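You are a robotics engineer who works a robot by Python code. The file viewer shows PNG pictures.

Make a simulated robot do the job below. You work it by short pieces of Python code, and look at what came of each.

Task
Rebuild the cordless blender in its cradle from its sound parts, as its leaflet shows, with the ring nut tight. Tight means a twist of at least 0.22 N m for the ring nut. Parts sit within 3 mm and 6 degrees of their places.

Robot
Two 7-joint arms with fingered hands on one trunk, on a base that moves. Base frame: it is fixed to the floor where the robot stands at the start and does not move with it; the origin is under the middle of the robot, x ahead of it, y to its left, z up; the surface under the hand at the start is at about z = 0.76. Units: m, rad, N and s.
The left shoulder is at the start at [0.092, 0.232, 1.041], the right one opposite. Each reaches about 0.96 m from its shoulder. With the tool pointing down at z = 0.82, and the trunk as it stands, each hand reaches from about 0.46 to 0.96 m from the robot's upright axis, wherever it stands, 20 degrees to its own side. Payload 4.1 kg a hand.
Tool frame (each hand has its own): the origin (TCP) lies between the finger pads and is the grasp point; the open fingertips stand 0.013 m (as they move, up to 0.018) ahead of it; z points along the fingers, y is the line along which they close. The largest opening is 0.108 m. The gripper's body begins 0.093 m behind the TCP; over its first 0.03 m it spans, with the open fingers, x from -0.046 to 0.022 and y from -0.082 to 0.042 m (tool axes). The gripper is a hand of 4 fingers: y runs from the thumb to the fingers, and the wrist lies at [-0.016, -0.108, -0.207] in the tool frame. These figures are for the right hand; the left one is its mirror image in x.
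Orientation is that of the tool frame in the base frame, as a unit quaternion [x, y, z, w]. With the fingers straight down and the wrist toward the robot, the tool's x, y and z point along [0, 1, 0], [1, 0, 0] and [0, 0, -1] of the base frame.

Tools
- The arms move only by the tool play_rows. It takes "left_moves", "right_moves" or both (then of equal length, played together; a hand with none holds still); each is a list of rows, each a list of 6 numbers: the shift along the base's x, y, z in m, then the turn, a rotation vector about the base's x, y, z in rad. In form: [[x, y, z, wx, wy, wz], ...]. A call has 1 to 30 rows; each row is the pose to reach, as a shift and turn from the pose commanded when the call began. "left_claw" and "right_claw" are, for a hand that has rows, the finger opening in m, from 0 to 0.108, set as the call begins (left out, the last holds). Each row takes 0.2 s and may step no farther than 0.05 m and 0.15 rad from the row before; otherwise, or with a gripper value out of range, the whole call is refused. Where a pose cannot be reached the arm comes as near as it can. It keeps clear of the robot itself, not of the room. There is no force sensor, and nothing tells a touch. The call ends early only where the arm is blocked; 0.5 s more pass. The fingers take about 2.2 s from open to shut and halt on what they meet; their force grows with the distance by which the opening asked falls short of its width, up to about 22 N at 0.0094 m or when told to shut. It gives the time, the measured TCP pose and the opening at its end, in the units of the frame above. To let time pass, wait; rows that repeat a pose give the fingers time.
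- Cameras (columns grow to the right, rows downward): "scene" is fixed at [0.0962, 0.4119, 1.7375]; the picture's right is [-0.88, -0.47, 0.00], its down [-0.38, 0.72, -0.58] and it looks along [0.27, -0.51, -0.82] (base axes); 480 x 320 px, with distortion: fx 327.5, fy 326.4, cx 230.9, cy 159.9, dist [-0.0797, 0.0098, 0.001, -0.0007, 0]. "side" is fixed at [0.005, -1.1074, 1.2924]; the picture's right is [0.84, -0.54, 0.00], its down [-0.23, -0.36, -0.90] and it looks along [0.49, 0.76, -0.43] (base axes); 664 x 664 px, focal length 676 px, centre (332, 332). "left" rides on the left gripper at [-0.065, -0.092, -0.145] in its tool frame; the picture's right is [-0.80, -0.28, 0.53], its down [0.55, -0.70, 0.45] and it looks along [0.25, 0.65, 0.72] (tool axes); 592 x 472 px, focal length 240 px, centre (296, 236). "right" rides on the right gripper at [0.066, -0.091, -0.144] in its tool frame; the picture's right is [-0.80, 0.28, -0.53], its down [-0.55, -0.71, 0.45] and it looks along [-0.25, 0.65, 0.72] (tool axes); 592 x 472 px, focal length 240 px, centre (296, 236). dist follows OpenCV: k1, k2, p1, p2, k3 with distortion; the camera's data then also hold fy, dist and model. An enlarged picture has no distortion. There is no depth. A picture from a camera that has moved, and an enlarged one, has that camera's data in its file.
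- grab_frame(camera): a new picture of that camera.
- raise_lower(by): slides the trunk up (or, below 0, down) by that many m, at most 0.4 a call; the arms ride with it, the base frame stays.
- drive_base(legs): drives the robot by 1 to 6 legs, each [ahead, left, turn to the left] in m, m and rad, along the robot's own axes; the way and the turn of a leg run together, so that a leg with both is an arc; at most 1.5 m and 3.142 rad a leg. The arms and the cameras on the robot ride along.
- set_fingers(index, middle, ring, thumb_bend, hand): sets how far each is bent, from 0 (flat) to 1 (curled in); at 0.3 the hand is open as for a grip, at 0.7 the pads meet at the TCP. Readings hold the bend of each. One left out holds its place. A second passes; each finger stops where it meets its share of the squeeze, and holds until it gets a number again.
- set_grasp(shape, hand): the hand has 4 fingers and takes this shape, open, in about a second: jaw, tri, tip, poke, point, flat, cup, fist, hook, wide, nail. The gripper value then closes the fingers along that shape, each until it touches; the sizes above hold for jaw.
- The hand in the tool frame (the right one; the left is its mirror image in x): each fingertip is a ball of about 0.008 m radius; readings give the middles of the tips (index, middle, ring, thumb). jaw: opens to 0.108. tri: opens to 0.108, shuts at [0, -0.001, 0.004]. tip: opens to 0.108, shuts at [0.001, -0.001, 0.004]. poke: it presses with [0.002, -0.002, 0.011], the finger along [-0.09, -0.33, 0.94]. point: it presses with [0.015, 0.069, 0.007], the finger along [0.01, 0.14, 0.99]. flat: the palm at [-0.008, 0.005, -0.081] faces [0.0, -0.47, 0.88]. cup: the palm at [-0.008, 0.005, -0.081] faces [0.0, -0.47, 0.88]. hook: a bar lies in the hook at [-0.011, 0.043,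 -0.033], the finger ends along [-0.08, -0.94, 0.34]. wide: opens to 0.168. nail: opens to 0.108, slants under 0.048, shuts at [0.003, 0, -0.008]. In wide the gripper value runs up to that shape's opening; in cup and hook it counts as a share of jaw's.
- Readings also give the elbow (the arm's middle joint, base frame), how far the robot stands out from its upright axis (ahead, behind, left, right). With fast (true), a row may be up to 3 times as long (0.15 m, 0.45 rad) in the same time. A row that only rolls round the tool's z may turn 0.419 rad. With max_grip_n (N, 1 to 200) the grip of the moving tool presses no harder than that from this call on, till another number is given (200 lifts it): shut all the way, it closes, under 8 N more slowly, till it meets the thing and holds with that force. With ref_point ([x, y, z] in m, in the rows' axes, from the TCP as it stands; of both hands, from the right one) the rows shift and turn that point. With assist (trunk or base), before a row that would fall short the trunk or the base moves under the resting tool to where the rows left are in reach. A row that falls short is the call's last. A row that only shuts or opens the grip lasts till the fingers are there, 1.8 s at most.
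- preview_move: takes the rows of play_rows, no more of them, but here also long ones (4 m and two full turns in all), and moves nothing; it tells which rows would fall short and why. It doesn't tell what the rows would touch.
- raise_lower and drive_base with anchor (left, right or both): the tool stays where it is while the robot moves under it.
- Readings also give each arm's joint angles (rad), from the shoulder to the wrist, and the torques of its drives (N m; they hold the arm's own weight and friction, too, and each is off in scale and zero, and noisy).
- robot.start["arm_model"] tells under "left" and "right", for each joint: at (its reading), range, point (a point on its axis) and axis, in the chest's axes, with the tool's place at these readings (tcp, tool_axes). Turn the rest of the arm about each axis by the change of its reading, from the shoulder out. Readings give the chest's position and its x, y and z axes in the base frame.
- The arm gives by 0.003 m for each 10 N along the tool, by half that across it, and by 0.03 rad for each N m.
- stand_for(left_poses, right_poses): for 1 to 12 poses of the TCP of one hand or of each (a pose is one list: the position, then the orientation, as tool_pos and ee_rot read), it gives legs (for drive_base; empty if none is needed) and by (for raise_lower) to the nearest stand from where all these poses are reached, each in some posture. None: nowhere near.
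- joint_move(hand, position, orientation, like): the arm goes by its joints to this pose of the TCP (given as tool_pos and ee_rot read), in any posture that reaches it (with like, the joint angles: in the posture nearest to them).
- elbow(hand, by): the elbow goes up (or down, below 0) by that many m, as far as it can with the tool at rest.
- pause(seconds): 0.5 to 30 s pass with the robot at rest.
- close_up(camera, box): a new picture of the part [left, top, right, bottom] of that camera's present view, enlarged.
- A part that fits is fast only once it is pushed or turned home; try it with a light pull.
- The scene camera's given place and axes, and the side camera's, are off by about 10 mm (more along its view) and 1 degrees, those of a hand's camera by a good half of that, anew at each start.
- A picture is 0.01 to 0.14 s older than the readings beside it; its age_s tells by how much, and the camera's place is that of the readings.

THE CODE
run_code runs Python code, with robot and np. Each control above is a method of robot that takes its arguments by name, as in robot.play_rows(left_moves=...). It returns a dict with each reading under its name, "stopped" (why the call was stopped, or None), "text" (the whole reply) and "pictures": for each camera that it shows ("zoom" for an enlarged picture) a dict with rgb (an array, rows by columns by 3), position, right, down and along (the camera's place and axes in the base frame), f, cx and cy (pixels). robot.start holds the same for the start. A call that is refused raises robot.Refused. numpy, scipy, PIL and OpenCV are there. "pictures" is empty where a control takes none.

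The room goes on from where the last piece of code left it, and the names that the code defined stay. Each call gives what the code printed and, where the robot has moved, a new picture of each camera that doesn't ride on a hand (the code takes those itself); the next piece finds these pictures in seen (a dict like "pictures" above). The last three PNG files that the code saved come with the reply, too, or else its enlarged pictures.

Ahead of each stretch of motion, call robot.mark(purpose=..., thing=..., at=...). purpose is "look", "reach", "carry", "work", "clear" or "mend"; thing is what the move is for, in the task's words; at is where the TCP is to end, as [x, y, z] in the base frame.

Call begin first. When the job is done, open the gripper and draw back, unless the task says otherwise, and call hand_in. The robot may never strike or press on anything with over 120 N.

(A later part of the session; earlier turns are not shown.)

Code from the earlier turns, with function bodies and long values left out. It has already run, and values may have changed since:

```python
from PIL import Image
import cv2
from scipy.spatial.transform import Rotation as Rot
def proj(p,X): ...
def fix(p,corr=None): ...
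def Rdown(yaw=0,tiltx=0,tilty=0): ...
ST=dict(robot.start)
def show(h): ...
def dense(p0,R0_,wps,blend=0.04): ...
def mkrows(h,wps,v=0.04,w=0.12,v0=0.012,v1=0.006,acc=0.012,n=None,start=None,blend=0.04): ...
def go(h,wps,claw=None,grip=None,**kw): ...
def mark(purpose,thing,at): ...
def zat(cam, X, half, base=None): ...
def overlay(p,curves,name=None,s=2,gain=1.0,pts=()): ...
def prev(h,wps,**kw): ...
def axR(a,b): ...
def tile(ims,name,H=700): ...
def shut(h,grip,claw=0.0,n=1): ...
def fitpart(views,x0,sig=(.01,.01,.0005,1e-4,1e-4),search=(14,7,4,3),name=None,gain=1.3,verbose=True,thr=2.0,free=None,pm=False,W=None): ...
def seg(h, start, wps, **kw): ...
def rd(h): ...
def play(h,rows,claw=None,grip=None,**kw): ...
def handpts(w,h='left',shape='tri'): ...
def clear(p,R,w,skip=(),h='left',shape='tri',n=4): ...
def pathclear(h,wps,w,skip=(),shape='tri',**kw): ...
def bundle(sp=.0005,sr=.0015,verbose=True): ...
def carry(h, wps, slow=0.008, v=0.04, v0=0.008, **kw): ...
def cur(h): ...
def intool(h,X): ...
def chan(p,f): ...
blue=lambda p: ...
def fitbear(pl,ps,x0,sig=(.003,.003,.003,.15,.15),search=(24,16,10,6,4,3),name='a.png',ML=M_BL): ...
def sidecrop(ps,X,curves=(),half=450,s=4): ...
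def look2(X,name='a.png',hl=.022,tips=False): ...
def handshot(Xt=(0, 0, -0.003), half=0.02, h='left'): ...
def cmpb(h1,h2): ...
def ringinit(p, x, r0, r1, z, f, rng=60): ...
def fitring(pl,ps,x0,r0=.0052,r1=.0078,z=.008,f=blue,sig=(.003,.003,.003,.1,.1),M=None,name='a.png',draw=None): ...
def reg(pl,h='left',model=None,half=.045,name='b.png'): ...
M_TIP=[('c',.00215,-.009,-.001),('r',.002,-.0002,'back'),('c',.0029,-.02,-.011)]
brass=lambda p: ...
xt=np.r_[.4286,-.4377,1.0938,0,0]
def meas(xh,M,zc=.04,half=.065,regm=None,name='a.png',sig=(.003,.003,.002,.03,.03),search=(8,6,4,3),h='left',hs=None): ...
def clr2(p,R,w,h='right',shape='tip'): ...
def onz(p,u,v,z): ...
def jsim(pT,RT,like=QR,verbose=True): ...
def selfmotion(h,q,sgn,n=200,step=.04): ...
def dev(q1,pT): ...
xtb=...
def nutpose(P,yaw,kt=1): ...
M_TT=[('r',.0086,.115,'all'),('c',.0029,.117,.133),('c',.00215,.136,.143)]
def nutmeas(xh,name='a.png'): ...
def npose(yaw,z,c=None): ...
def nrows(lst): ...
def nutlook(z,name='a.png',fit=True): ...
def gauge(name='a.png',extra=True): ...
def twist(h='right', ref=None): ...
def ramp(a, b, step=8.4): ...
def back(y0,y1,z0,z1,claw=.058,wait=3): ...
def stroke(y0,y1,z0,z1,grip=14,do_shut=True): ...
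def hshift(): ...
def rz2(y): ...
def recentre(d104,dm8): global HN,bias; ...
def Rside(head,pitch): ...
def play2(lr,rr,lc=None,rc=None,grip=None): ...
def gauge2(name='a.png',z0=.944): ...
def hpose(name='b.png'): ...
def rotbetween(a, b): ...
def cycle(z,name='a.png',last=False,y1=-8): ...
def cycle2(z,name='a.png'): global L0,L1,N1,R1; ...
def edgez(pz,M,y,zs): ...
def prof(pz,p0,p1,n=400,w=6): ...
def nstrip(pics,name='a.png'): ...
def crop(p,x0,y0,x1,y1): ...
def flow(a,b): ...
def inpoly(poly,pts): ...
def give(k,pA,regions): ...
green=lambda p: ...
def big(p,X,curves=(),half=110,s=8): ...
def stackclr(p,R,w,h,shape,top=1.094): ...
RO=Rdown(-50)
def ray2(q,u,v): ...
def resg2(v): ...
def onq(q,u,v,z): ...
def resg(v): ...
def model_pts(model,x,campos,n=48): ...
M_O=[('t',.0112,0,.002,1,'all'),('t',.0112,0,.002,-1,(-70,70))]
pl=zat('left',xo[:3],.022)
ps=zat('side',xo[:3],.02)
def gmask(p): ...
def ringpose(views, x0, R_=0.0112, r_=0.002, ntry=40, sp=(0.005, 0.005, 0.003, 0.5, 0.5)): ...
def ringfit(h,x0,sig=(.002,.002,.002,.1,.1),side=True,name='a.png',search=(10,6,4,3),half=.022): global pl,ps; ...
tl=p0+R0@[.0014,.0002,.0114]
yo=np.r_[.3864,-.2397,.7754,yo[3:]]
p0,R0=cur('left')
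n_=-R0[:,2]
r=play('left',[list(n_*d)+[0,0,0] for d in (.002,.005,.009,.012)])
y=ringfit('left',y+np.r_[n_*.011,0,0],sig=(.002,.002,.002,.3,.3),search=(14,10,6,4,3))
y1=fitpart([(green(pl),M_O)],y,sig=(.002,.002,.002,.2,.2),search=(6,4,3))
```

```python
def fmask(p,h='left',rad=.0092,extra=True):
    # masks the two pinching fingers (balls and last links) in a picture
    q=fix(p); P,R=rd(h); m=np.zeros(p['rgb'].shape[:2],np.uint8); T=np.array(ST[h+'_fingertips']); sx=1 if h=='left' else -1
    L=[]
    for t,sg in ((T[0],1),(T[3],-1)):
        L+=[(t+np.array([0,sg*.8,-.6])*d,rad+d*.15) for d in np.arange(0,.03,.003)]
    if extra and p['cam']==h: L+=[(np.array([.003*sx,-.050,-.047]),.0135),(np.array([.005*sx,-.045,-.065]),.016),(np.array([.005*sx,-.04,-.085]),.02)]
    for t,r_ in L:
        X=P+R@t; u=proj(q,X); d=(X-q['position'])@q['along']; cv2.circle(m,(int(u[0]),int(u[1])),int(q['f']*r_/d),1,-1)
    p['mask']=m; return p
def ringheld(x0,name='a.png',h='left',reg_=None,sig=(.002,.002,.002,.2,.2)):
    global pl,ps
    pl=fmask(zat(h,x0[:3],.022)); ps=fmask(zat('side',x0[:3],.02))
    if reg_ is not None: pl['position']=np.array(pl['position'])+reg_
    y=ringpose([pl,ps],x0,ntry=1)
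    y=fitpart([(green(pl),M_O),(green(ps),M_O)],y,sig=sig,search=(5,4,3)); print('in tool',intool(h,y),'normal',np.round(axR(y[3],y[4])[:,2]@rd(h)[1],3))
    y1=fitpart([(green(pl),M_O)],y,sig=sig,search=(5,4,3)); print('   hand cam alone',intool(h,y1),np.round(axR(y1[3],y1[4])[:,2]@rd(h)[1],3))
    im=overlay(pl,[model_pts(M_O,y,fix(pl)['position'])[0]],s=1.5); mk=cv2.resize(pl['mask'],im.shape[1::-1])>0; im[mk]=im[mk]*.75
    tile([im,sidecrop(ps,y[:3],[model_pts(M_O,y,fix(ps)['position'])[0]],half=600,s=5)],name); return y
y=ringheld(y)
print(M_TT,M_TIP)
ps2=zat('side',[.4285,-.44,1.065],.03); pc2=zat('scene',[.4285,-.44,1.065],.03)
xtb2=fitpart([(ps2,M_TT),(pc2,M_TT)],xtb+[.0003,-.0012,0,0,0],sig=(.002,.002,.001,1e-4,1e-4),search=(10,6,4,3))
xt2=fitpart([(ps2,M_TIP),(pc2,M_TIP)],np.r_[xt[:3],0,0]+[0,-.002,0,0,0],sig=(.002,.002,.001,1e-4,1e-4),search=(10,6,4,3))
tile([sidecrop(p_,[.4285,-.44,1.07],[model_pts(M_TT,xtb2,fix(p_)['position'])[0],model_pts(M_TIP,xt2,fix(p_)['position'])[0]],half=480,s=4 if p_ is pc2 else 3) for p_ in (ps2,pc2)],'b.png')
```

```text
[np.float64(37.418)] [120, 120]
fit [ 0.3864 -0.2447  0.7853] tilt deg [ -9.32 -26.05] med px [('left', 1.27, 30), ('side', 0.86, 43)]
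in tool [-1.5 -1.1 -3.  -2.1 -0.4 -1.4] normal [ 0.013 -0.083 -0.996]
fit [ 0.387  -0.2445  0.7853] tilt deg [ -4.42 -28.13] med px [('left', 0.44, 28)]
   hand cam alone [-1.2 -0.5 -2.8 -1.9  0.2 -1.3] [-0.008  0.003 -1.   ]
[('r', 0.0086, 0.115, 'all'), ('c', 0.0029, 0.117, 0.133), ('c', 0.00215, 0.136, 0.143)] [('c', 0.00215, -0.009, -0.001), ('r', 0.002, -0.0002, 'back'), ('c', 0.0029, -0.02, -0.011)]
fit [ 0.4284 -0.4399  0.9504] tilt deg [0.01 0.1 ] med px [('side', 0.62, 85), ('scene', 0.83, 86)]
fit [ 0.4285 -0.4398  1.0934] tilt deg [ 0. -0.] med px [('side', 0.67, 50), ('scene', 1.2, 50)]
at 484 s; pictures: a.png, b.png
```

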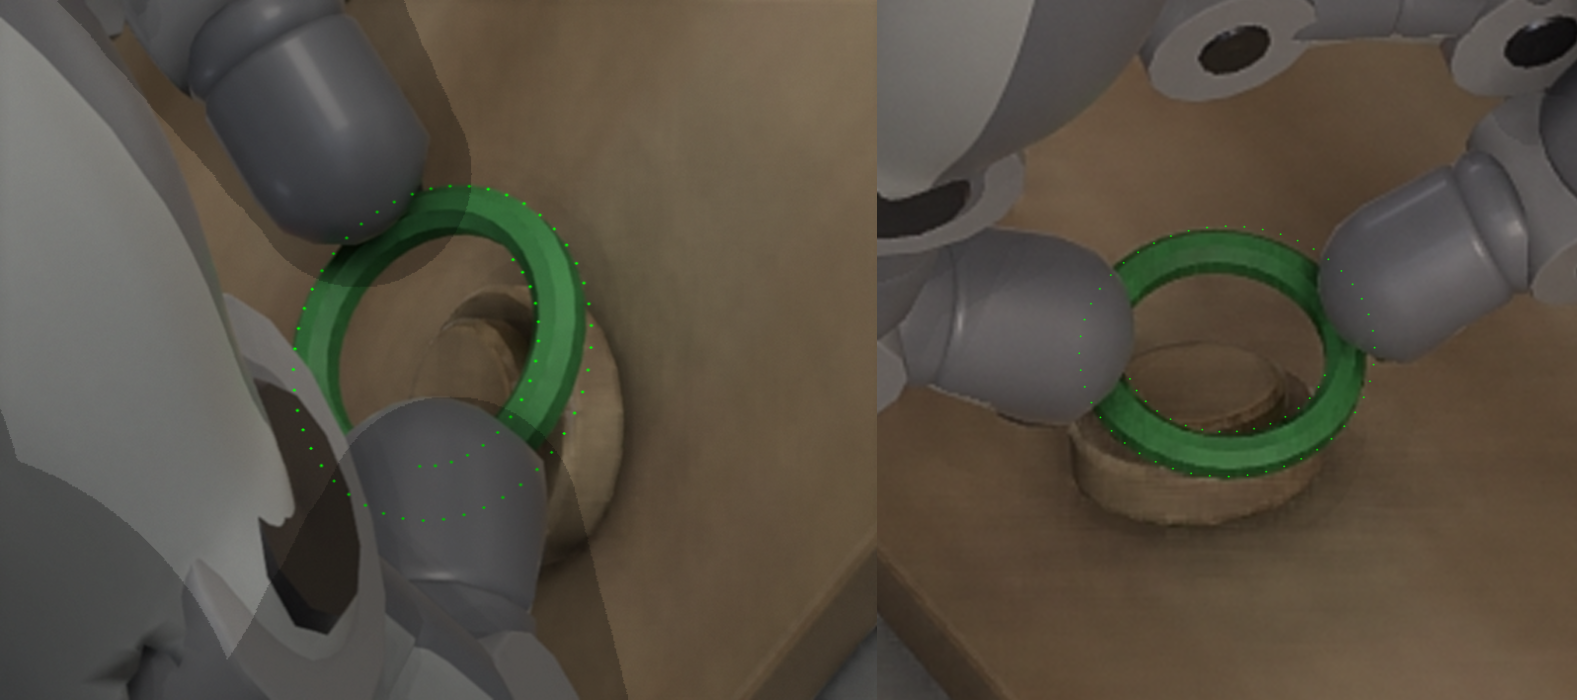

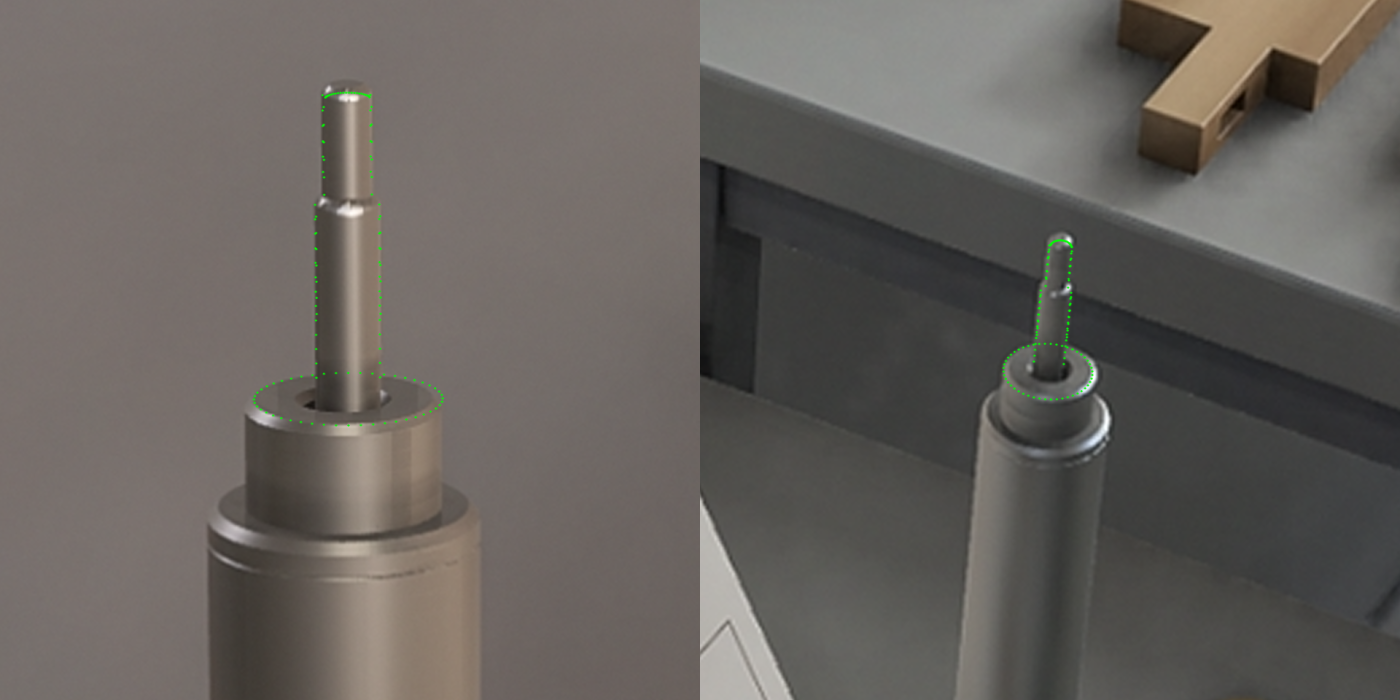

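```python
M_SP=[('c',.00885,-.009,-.0012),('r',.0083,0,(110,160)),('r',.0083,0,(200,250)),('c',.0124,-.03,-.013),('r',.00885,-.0009,(-60,60))]
xsp=fitpart([(ps2,M_SP),(pc2,M_SP)],np.r_[.4280,-.4397,1.0650,0,0],sig=(.002,.002,.001,1e-4,1e-4),search=(6,4,3),free=(.0002,.0002),pm=True)
M_SH=[('c',.00215,-.009,-.001),('r',.0017,0,'back'),('c',.0029,-.024,-.012)]
xsh=fitpart([(ps2,M_SH),(pc2,M_SH)],np.r_[.4285,-.4398,1.0944,0,0],sig=(.002,.002,.001,1e-4,1e-4),search=(4,3,3))
tile([sidecrop(p_,[.4285,-.44,1.07],[model_pts(M_SP,xsp,fix(p_)['position'])[0],model_pts(M_SH,xsh,fix(p_)['position'])[0]],half=480,s=6 if p_ is pc2 else 3) for p_ in (ps2,pc2)],'b.png')
HO=np.array([-.0014,-.0008,-.0026]); p0,R0=cur('left')
def ot(z,c=None,R=None): 
    R=RO if R is None else R; c=xsp[:2] if c is None else c
    return np.r_[c,z]-R@HO,R
wl=[(p0+[0,-.008,.05],Rdown(-15,0,22)),(np.array([.40,-.32,1.06]),Rdown(-42,0,3)),(ot(1.125)[0]+[-.004,.015,0],RO),ot(1.112),ot(1.103)]
prev('left',wl); pts,rs=dense(p0,R0,wl); print(min(stackclr(p,R,.02,'left','tip') for p,R in list(zip(pts,rs.as_matrix()))[::4]))
```

```text
fit [ 0.4279 -0.4398  1.0655] tilt deg [ 0. -0.] med px [('side', 0.14, 88), ('scene', 0.64, 88)]
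[('c', 0.0089, -0.009, -0.0012), ('r', 0.0083, -0.0, (110, 160)), ('r', 0.0083, -0.0, (200, 250)), ('c', 0.0125, -0.03, -0.013), ('r', 0.0088, -0.0009, (-60, 60))]
fit [ 0.4285 -0.4397  1.0932] tilt deg [-0.  0.] med px [('side', 0.55, 56), ('scene', 1.33, 56)]
every row is in reach
left fingertips at the last pose, as now bent (base frame): [[0.437, -0.453, 1.108], [0.434, -0.432, 1.162], [0.446, -0.418, 1.169], [0.417, -0.427, 1.109]]
7
at 484 s; pictures: scene, side, b.png
```

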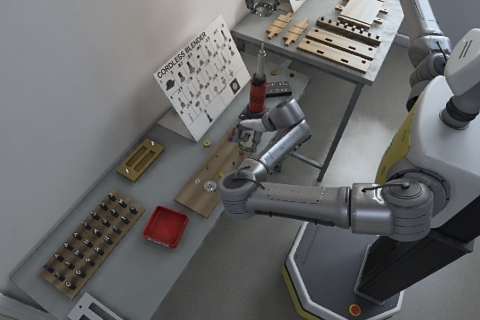

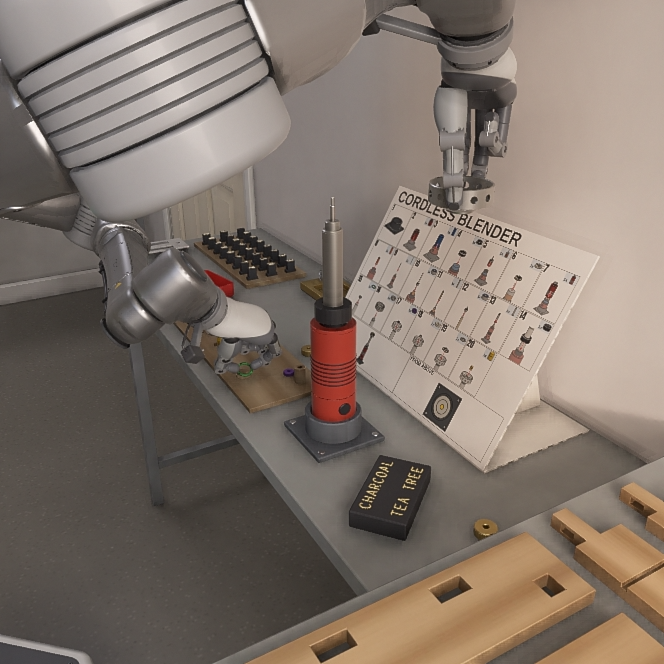

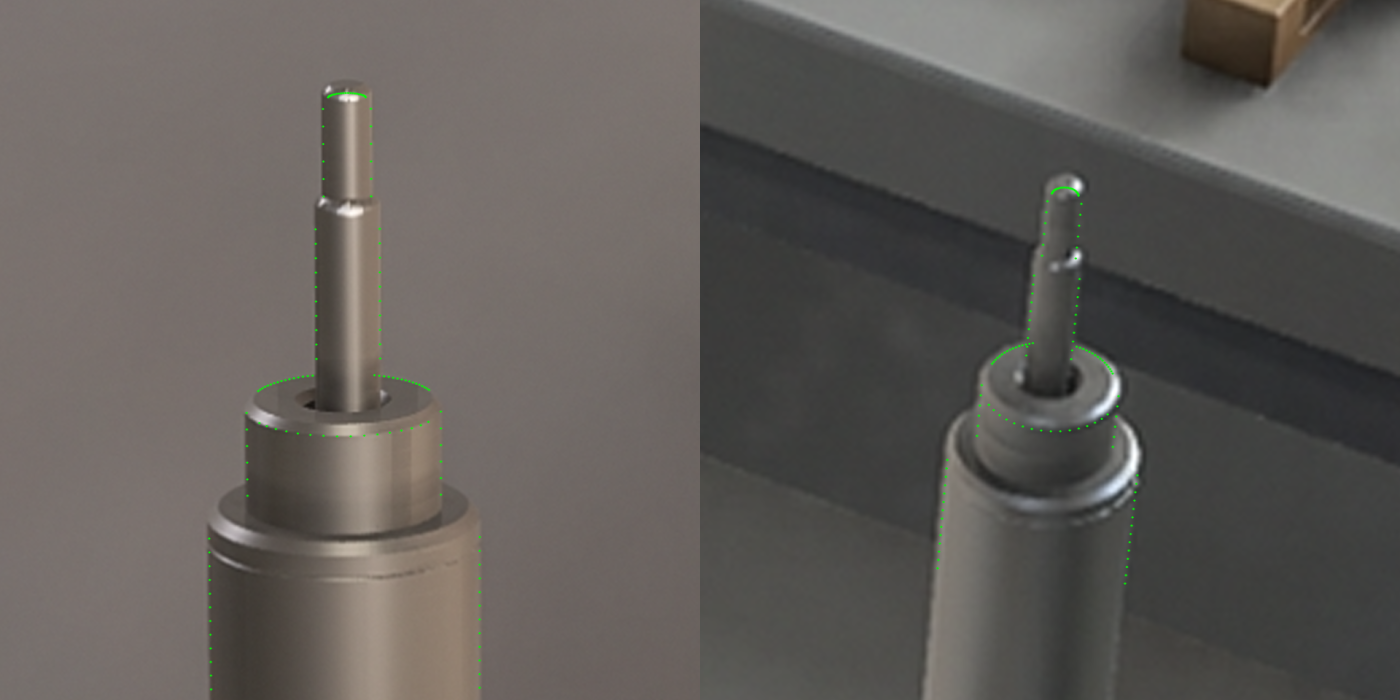

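```python
xsh[2]=1.0944
wl=[(p0+[0,-.008,.05],Rdown(-15,0,22)),(np.array([.40,-.32,1.07]),Rdown(-42,0,3)),(ot(1.127)[0]+[-.003,.012,0],RO),ot(1.112),ot(1.076)]
rows=mkrows('left',wl[:-1],v=.036,v0=.006,v1=.008,blend=.03)+seg('left',wl[-2],[wl[-1]],v=.008,v0=.008,v1=.002,acc=.004); print(len(rows))
mark('carry','O-ring',ot(1.060)[0])
r=play('left',rows); show('left'); print(r['left_fingertips'])
pl0=fmask(zat('left',[.428,-.44,1.066],.03)); 
y=ringheld(np.r_[xsp[:2],1.076,0,0]); print('ring - spigot',np.round((y[:3]-xsp[:3])*1e3,2))
Image.fromarray(overlay(pl0,[model_pts(M_SP,xsp,fix(pl0)['position'])[0],model_pts(M_SH,xsh,fix(pl0)['position'])[0]],s=2)).save('b.png')
```

```text
21
  read-cmd mm [-0.2 -0.   0.5] mrad [ 0.9  2.5 -0.9]
left t 488.8 [ 0.4295 -0.4396  1.0734] ypr [-49.93  -0.08  -0.07] w 0.0176 nail q [ 1.54  0.33 -0.91  1.66  1.15 -1.44  0.7 ] elb [0.2948, -0.0407, 1.1411]
[[-0.0027, 0.0165, -0.006], [0.0086, -0.0033, -0.0617], [0.027, -0.0052, -0.069], [-0.0011, -0.0173, -0.0084]]
[np.float64(0.278)] [120, 120]
fit [ 0.4285 -0.4426  1.0737] tilt deg [ 3.58 -5.76] med px [('left', 0.7, 29), ('side', 0.33, 41)]
in tool [-2.8  1.3 -0.9 -2.7  1.7 -0.2] normal [-0.017  0.117 -0.993]
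fit [ 0.4287 -0.4427  1.0732] tilt deg [ 4.23 -6.02] med px [('left', 0.6, 29)]
   hand cam alone [-2.7  1.6 -0.4 -2.6  2.   0.2] [-0.011  0.128 -0.992]
ring - spigot [ 0.64 -2.76  8.15]
at 489 s; pictures: scene, side, a.png, b.png
```

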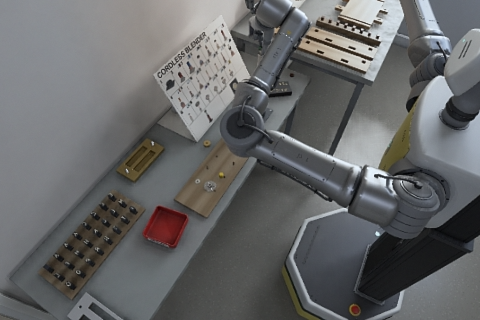

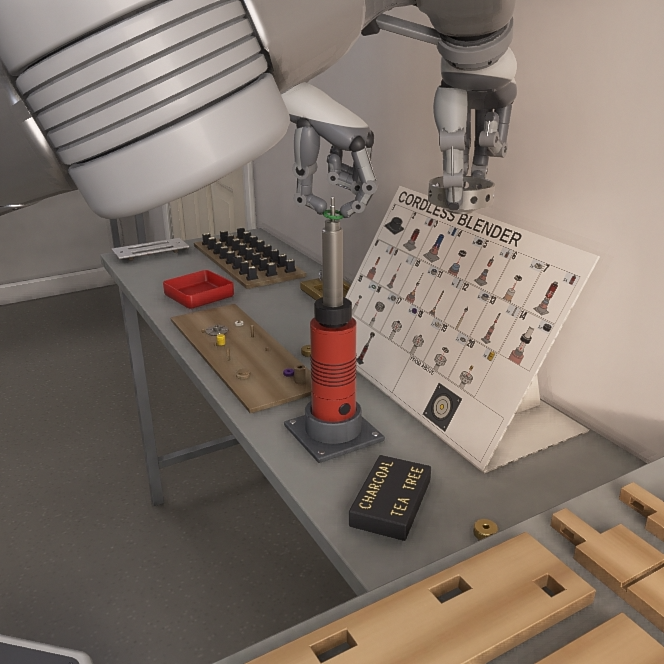

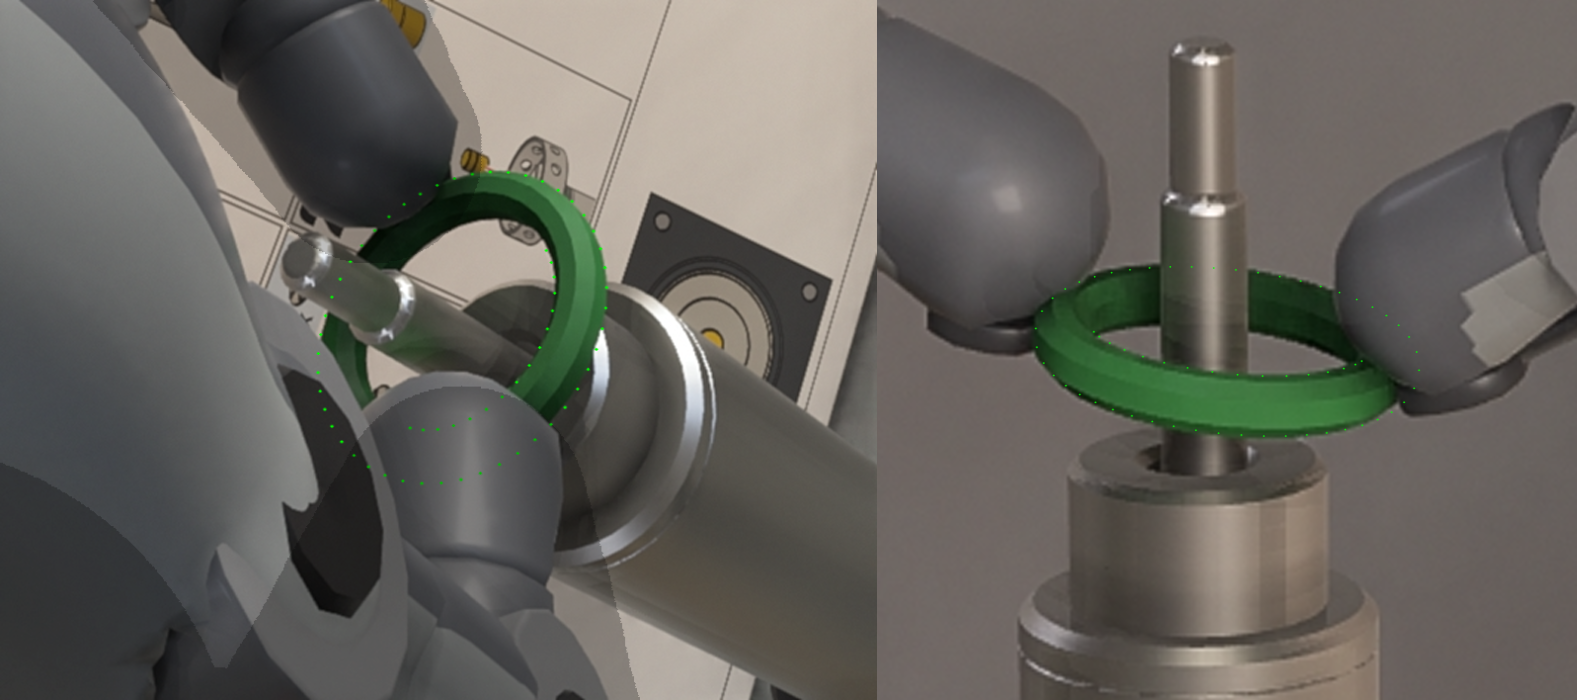

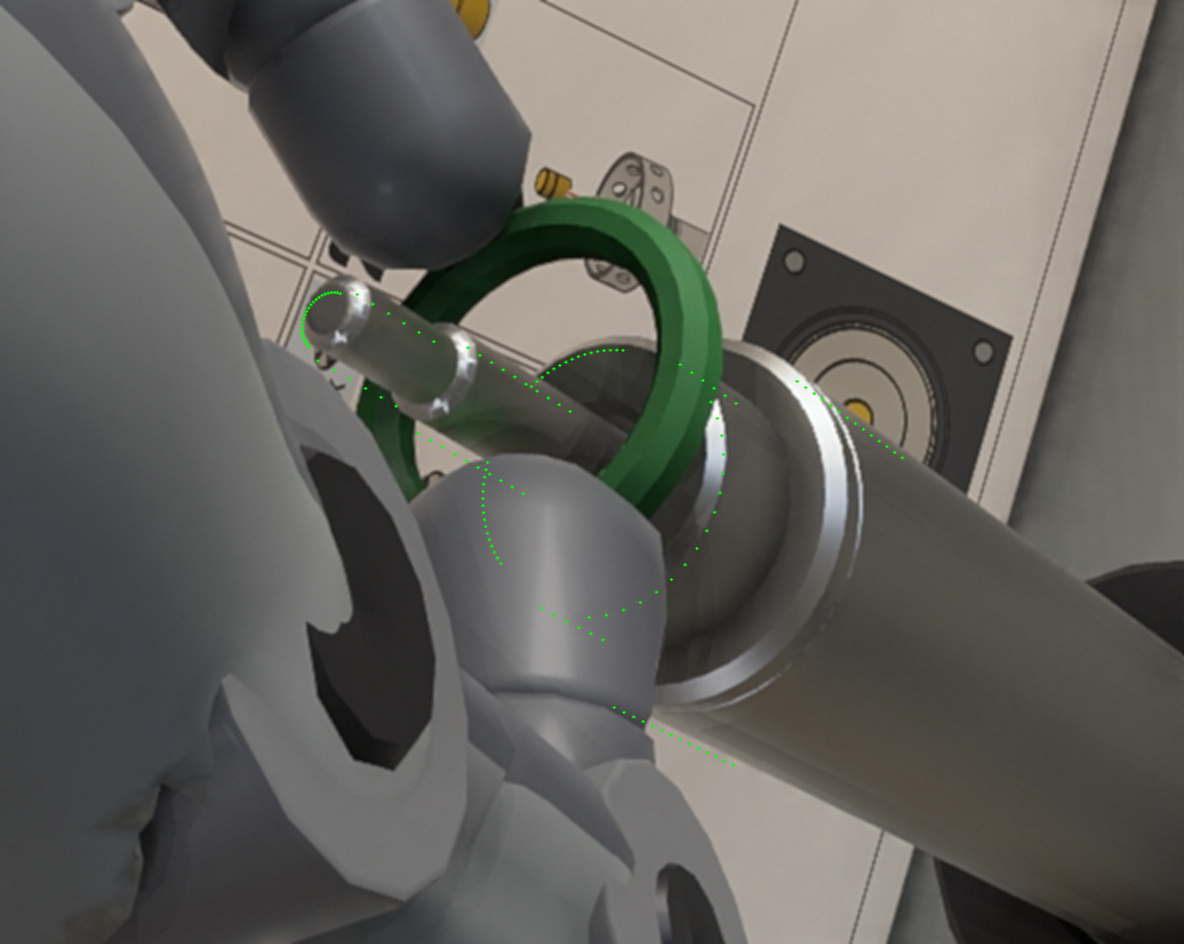

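```python
M_RGT=[('c',.0125,-.032,-.014),('r',.0125,-.0120,(-60,60)),('c',.00215,.021,.027),('c',.0029,.010,.016)]
def regtop(h='left',model=None,half=.035,name=None):
    p_=fmask(zat(h,[.428,-.44,1.066],half)) if h=='left' else zat(h,[.428,-.44,1.066],half); old=np.array(p_['position'])
    m=model or M_RGT; a=[it for it in m if it[1]>.005]; b=[it for it in m if it[1]<=.005]
    q=fix(p_); x=np.zeros(3)
    # two parts (tube, shaft) with a common camera shift
    ya=fitpart([(p_,a)],xsp,sig=(.0015,.0015,.0015,1e-5,1e-5),search=(12,8,5,3),verbose=False); d=ya[:3]-xsp[:3]
    x_s=np.r_[xsh[:2],xsp[2],0,0]
    if b:
        yb=fitpart([(p_,b)],x_s+np.r_[d,0,0],sig=(.0005,.0005,.0005,1e-5,1e-5),search=(5,3,3),verbose=False); print('  shaft vs tube',np.round((yb[:3]-x_s[:3]-d)*1e3,2))
    p_['position']=old-d; print('  cam shift',np.round(-d*1e3,2))
    if name: Image.fromarray(overlay(p_,[model_pts(a,xsp,fix(p_)['position'])[0]]+([model_pts(b,x_s,fix(p_)['position'])[0]] if b else []),s=2)).save(name)
    return -d
dl=regtop(name='b.png'); y=ringheld(y,reg_=dl); print('ring - spigot',np.round((y[:3]-xsp[:3])*1e3,2))
```

```text
shaft vs tube [-0.05 -0.14  0.  ]
  cam shift [-0.56  0.65 -0.28]
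[np.float64(0.701)] [120, 120]
fit [ 0.4277 -0.4419  1.0737] tilt deg [ 4.81 -6.34] med px [('left', 0.73, 31), ('side', 0.37, 42)]
in tool [-2.9  0.3 -0.9 -2.8  0.7 -0.3] normal [-0.007  0.138 -0.99 ]
fit [ 0.428  -0.442   1.0732] tilt deg [ 4.23 -6.04] med px [('left', 0.64, 31)]
   hand cam alone [-2.8  0.5 -0.4 -2.7  0.9  0.2] [-0.011  0.128 -0.992]
ring - spigot [-0.13 -2.07  8.16]
at 489 s; pictures: b.png, a.png
```

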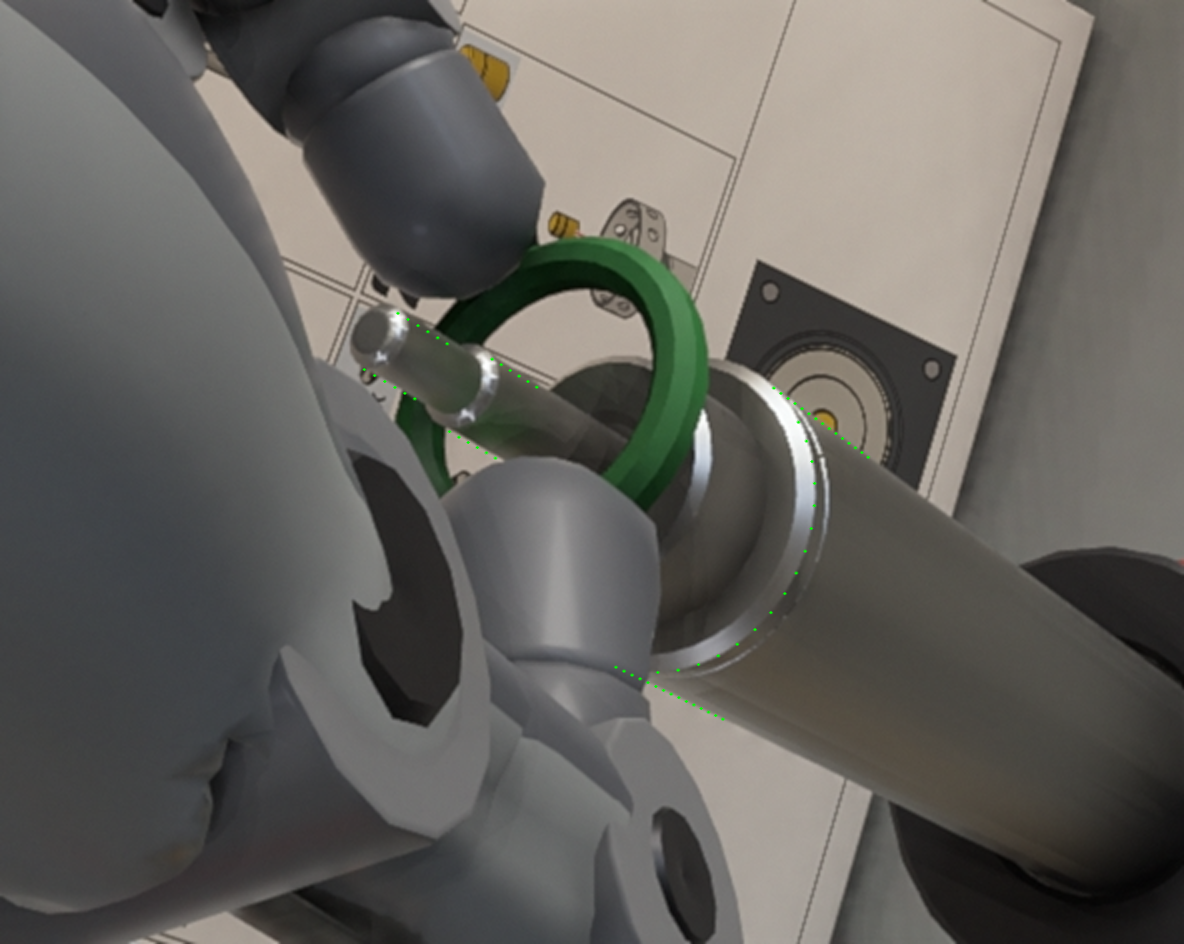

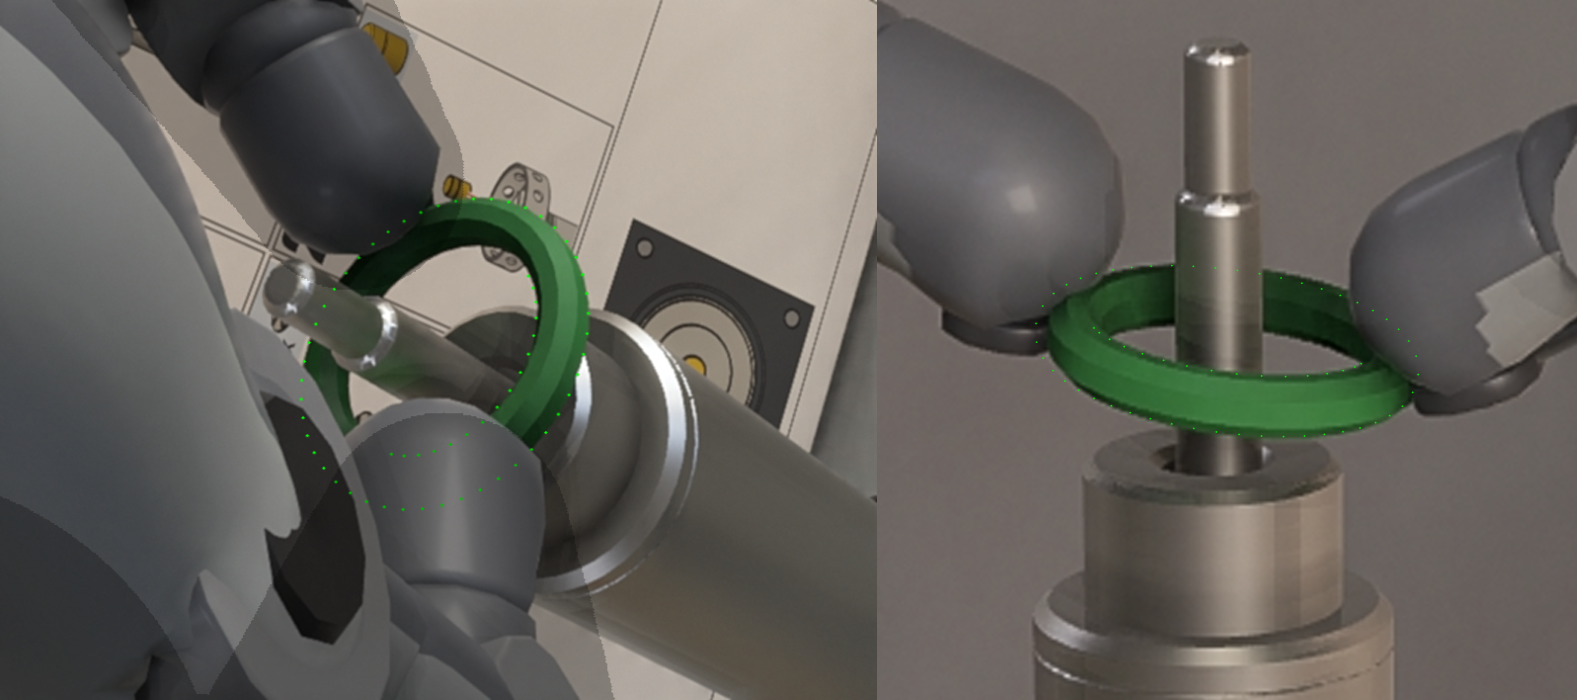

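```python
def moveheld(h,y,target,level=True,n=5,kt=1.0,**kw):
    # move so that the held part's reference point goes to target and its axis stands upright
    p0,R0=cur(h); a=axR(y[3],y[4])[:,2]; w=np.cross(a,[0,0,1.]); D=Rot.from_rotvec(w*kt if level else np.zeros(3))
    f=np.linspace(0,1,n+1)[1:]; f=f*f*(3-2*f); rows=[]
    for k in f:
        Dk=Rot.from_rotvec(D.as_rotvec()*k); c=y[:3]+(np.array(target)-y[:3])*k
        rows.append(list(c+Dk.apply(p0-y[:3])-p0)+list(Dk.as_rotvec()))
    r=play(h,rows,**kw); show(h); return r
r=moveheld('left',y,np.r_[xsp[:2]+[.0002,-.0003],1.0695])
dl=regtop(name='b.png'); y=ringheld(np.r_[xsp[:2],1.0695,0,0],reg_=dl); print('ring - spigot',np.round((y[:3]-xsp[:3])*1e3,2))
```

```text
read-cmd mm [-0.4 -0.1  1. ] mrad [ 0.7  3.2 -1. ]
left t 490.3 [ 0.4298 -0.4378  1.0691] ypr [-49.88  -8.    -0.47] w 0.0175 nail q [ 1.46  0.37 -0.91  1.78  1.02 -1.35  0.76] elb [0.2935, -0.0161, 1.1148]
  shaft vs tube [-0.02 -0.03 -0.  ]
  cam shift [-0.28  0.28 -0.21]
[np.float64(0.636)] [120, 120]
fit [ 0.4298 -0.4402  1.0694] tilt deg [-1.33  0.42] med px [('left', 0.63, 31), ('side', 0.96, 46)]
in tool [-1.4  1.6 -0.2 -1.5  1.8 -0. ] normal [-0.021  0.117 -0.993]
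fit [ 0.4301 -0.4403  1.0692] tilt deg [-1.15  0.81] med px [('left', 0.49, 31)]
   hand cam alone [-1.3  1.8  0.1 -1.4  2.1  0.3] [-0.014  0.114 -0.993]
ring - spigot [ 1.97 -0.31  3.93]
at 490 s; pictures: scene, side, b.png, a.png
```

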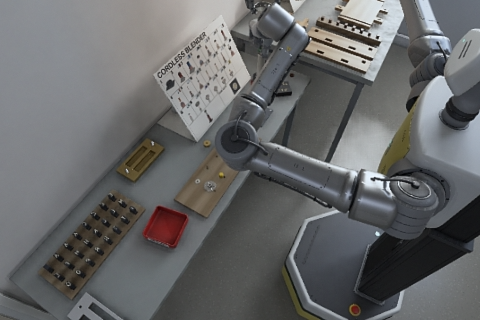

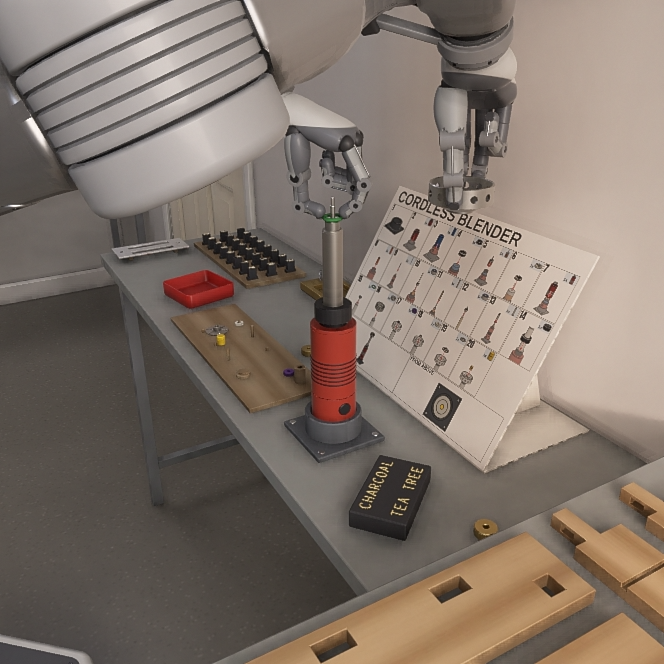

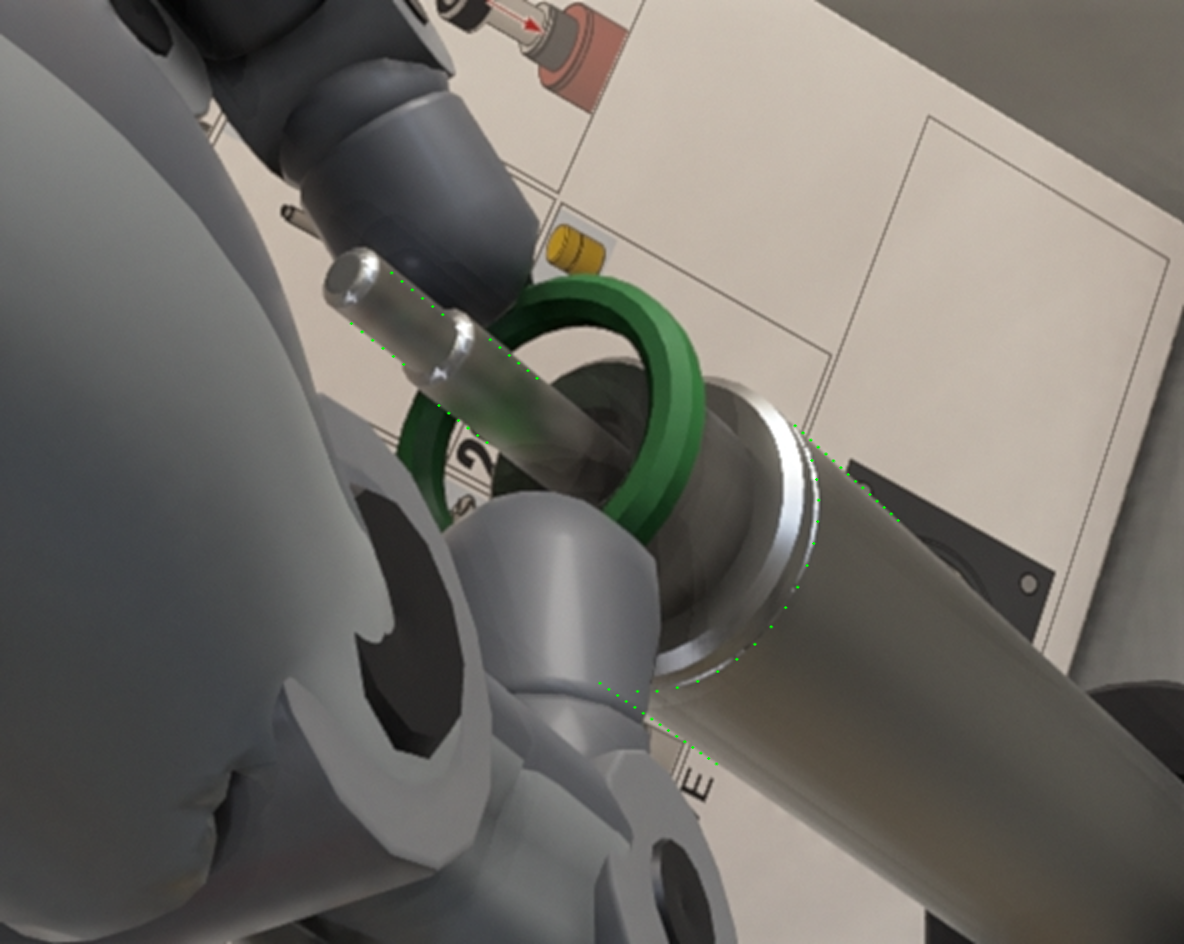

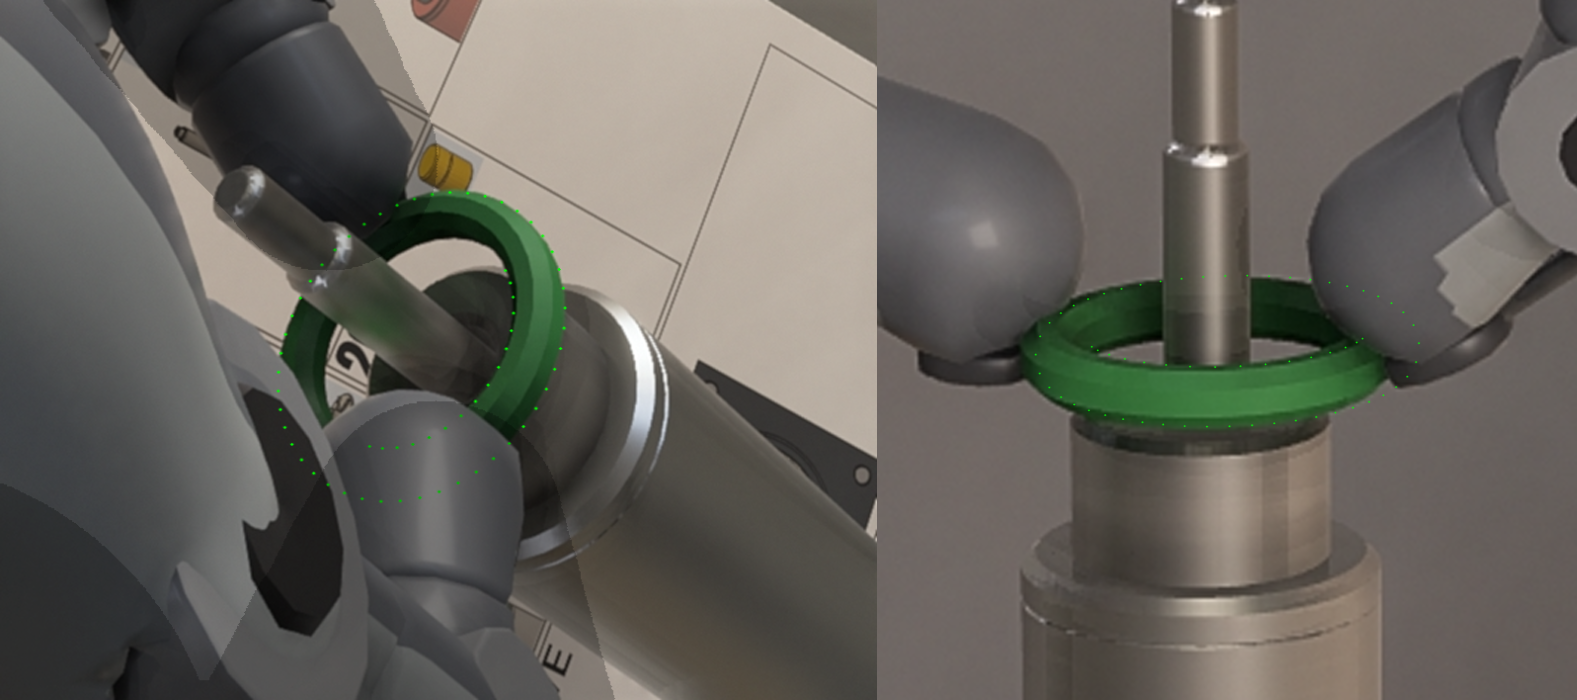

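```python
M_T2=[('c',.00885,-.009,-.003),('c',.0124,-.03,-.015),('r',.0124,-.0111,(-60,60)),('r',.0124,-.0135,(-60,60)),('r',.0116,-.0103,(-60,60))]
x_=fitpart([(ps2,M_T2)],xsp,sig=(1e-5,1e-5,1e-5,1e-5,1e-5),search=(3,2,2),free=(.00005,.0005),pm=True)
M_RGT=[('c',.0125,-.032,-.015),('r',.0124,-.0111,(-50,50)),('r',.0116,-.0103,(-50,50)),('r',.0124,-.0135,(-50,50)),('c',.00215,.021,.027),('c',.0029,.010,.016)]
dl=regtop(name='b.png')
pl=fmask(zat('left',y[:3],.022)); pl['position']=np.array(pl['position'])+dl; ps=fmask(zat('side',y[:3],.02),rad=.0072)
M_OS=[('t',.0112,0,.002,1,(-95,-20)),('t',.0112,0,.002,1,(-20,50)),('t',.0112,0,.002,-1,(-50,40)),('t',.0112,0,.002,1,(150,240))]
ps.pop('mask')
y=fitpart([(green(pl),M_O),(green(ps),M_OS)],y+[-.0008,.0005,0,0,0],sig=(.002,.002,.002,.1,.1),search=(6,4,3)); print('ring - spigot',np.round((y[:3]-xsp[:3])*1e3,2))
tile([overlay(pl,[model_pts(M_O,y,fix(pl)['position'])[0]],s=1.5),sidecrop(ps,y[:3],[model_pts(M_OS,y,fix(ps)['position'])[0],model_pts(M_T2,xsp,fix(ps)['position'])[0]],half=600,s=5)],'a.png')
```

```text
fit [ 0.4279 -0.4398  1.0655] tilt deg [ 0. -0.] med px [('side', 0.4, 82)]
[('c', 0.0089, -0.009, -0.003), ('c', 0.0124, -0.03, -0.015), ('r', 0.0124, -0.011, (-60, 60)), ('r', 0.0124, -0.0134, (-60, 60)), ('r', 0.0116, -0.0099, (-60, 60))]
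  shaft vs tube [0.   0.02 0.  ]
  cam shift [-0.82  0.56 -0.83]
fit [ 0.4289 -0.4397  1.0693] tilt deg [-0.89  0.48] med px [('left', 0.53, 31), ('side', 0.26, 63)]
ring - spigot [1.06 0.11 3.83]
at 490 s; pictures: b.png, a.png
```

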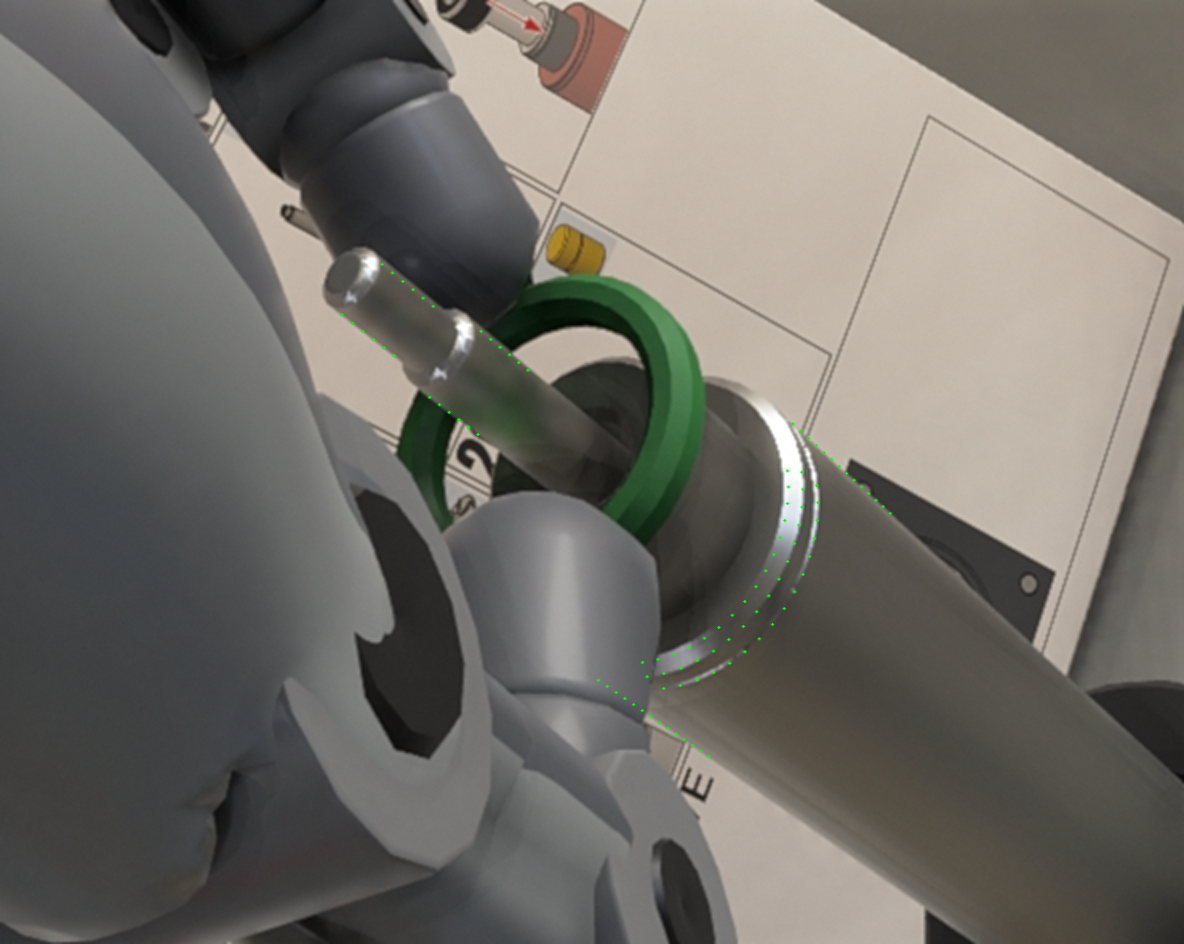

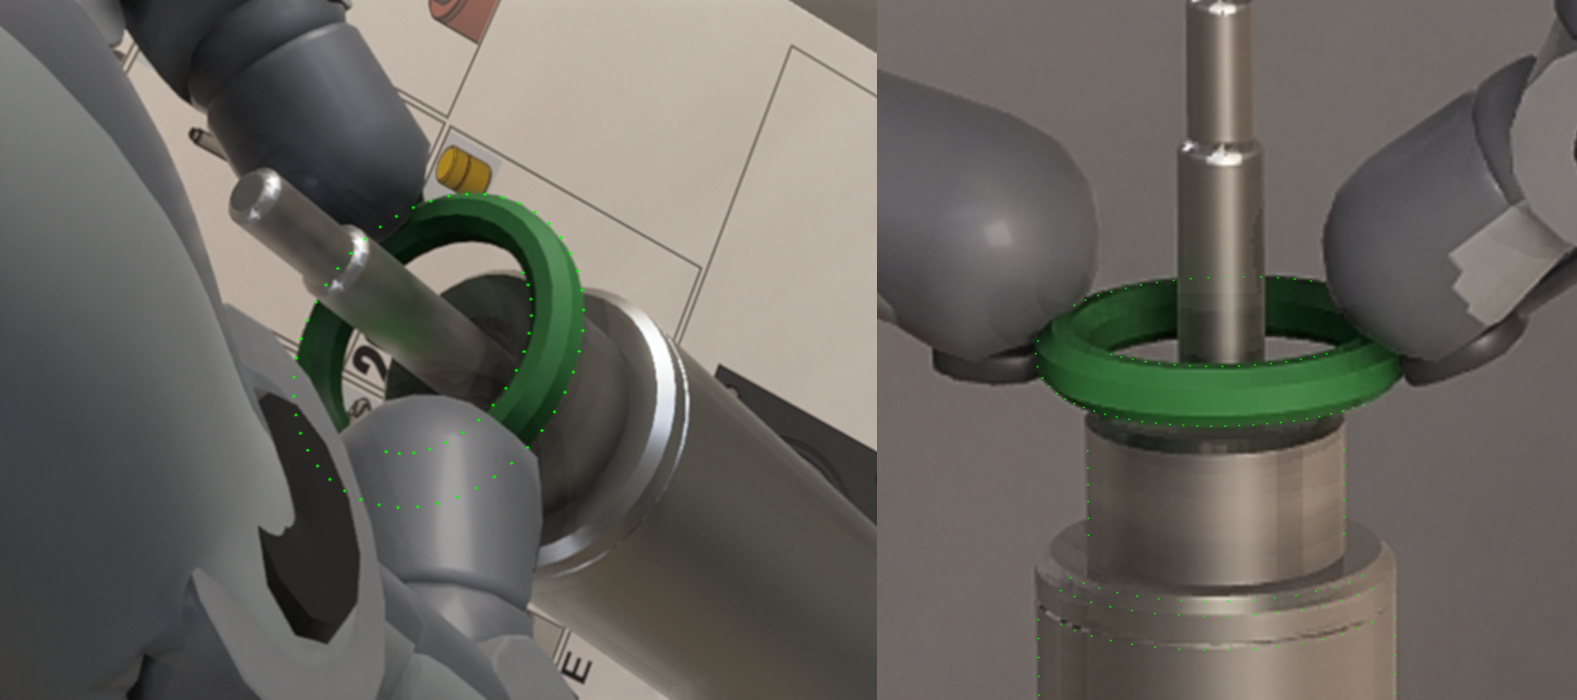

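```python
d=np.r_[xsp[:2]-y[:2]]
rows=[[d[0]*.7,d[1]*.7,-.0004,0,0,0],[d[0],d[1],-.001,0,0,0]]+[[d[0],d[1],-z_,0,0,0] for z_ in (.0025,.0045,.0065,.0085,.010,.0108)]
r=play('left',rows); show('left'); print(r['left_fingertips'])
def look3(X,name='a.png',h='left',half=.022,s=5,extra=None):
    global pl,ps
    pl=zat(h,X,half); ps=zat('side',X,.02)
    tile([overlay(pl,[],s=1.5),sidecrop(ps,X,extra(ps) if extra else [],half=600,s=s)],name)
look3(np.r_[xsp[:2],1.062],extra=lambda p:[model_pts(M_OS,np.r_[xsp[:2],1.0575,0,0],fix(p)['position'])[0]])
```

```text
read-cmd mm [ 1.1 -0.2  3.7] mrad [-1.1  2.5 -1.7]
left t 492.4 [ 0.4288 -0.4379  1.0583] ypr [-49.88  -8.    -0.47] w 0.0155 nail q [ 1.45  0.36 -0.92  1.79  1.   -1.34  0.76] elb [0.2898, -0.0145, 1.1091]
[[-0.0029, 0.0127, -0.0094], [0.0086, -0.0033, -0.0617], [0.027, -0.0052, -0.069], [-0.0006, -0.0151, -0.0104]]
at 494 s; pictures: scene, side, a.png
```

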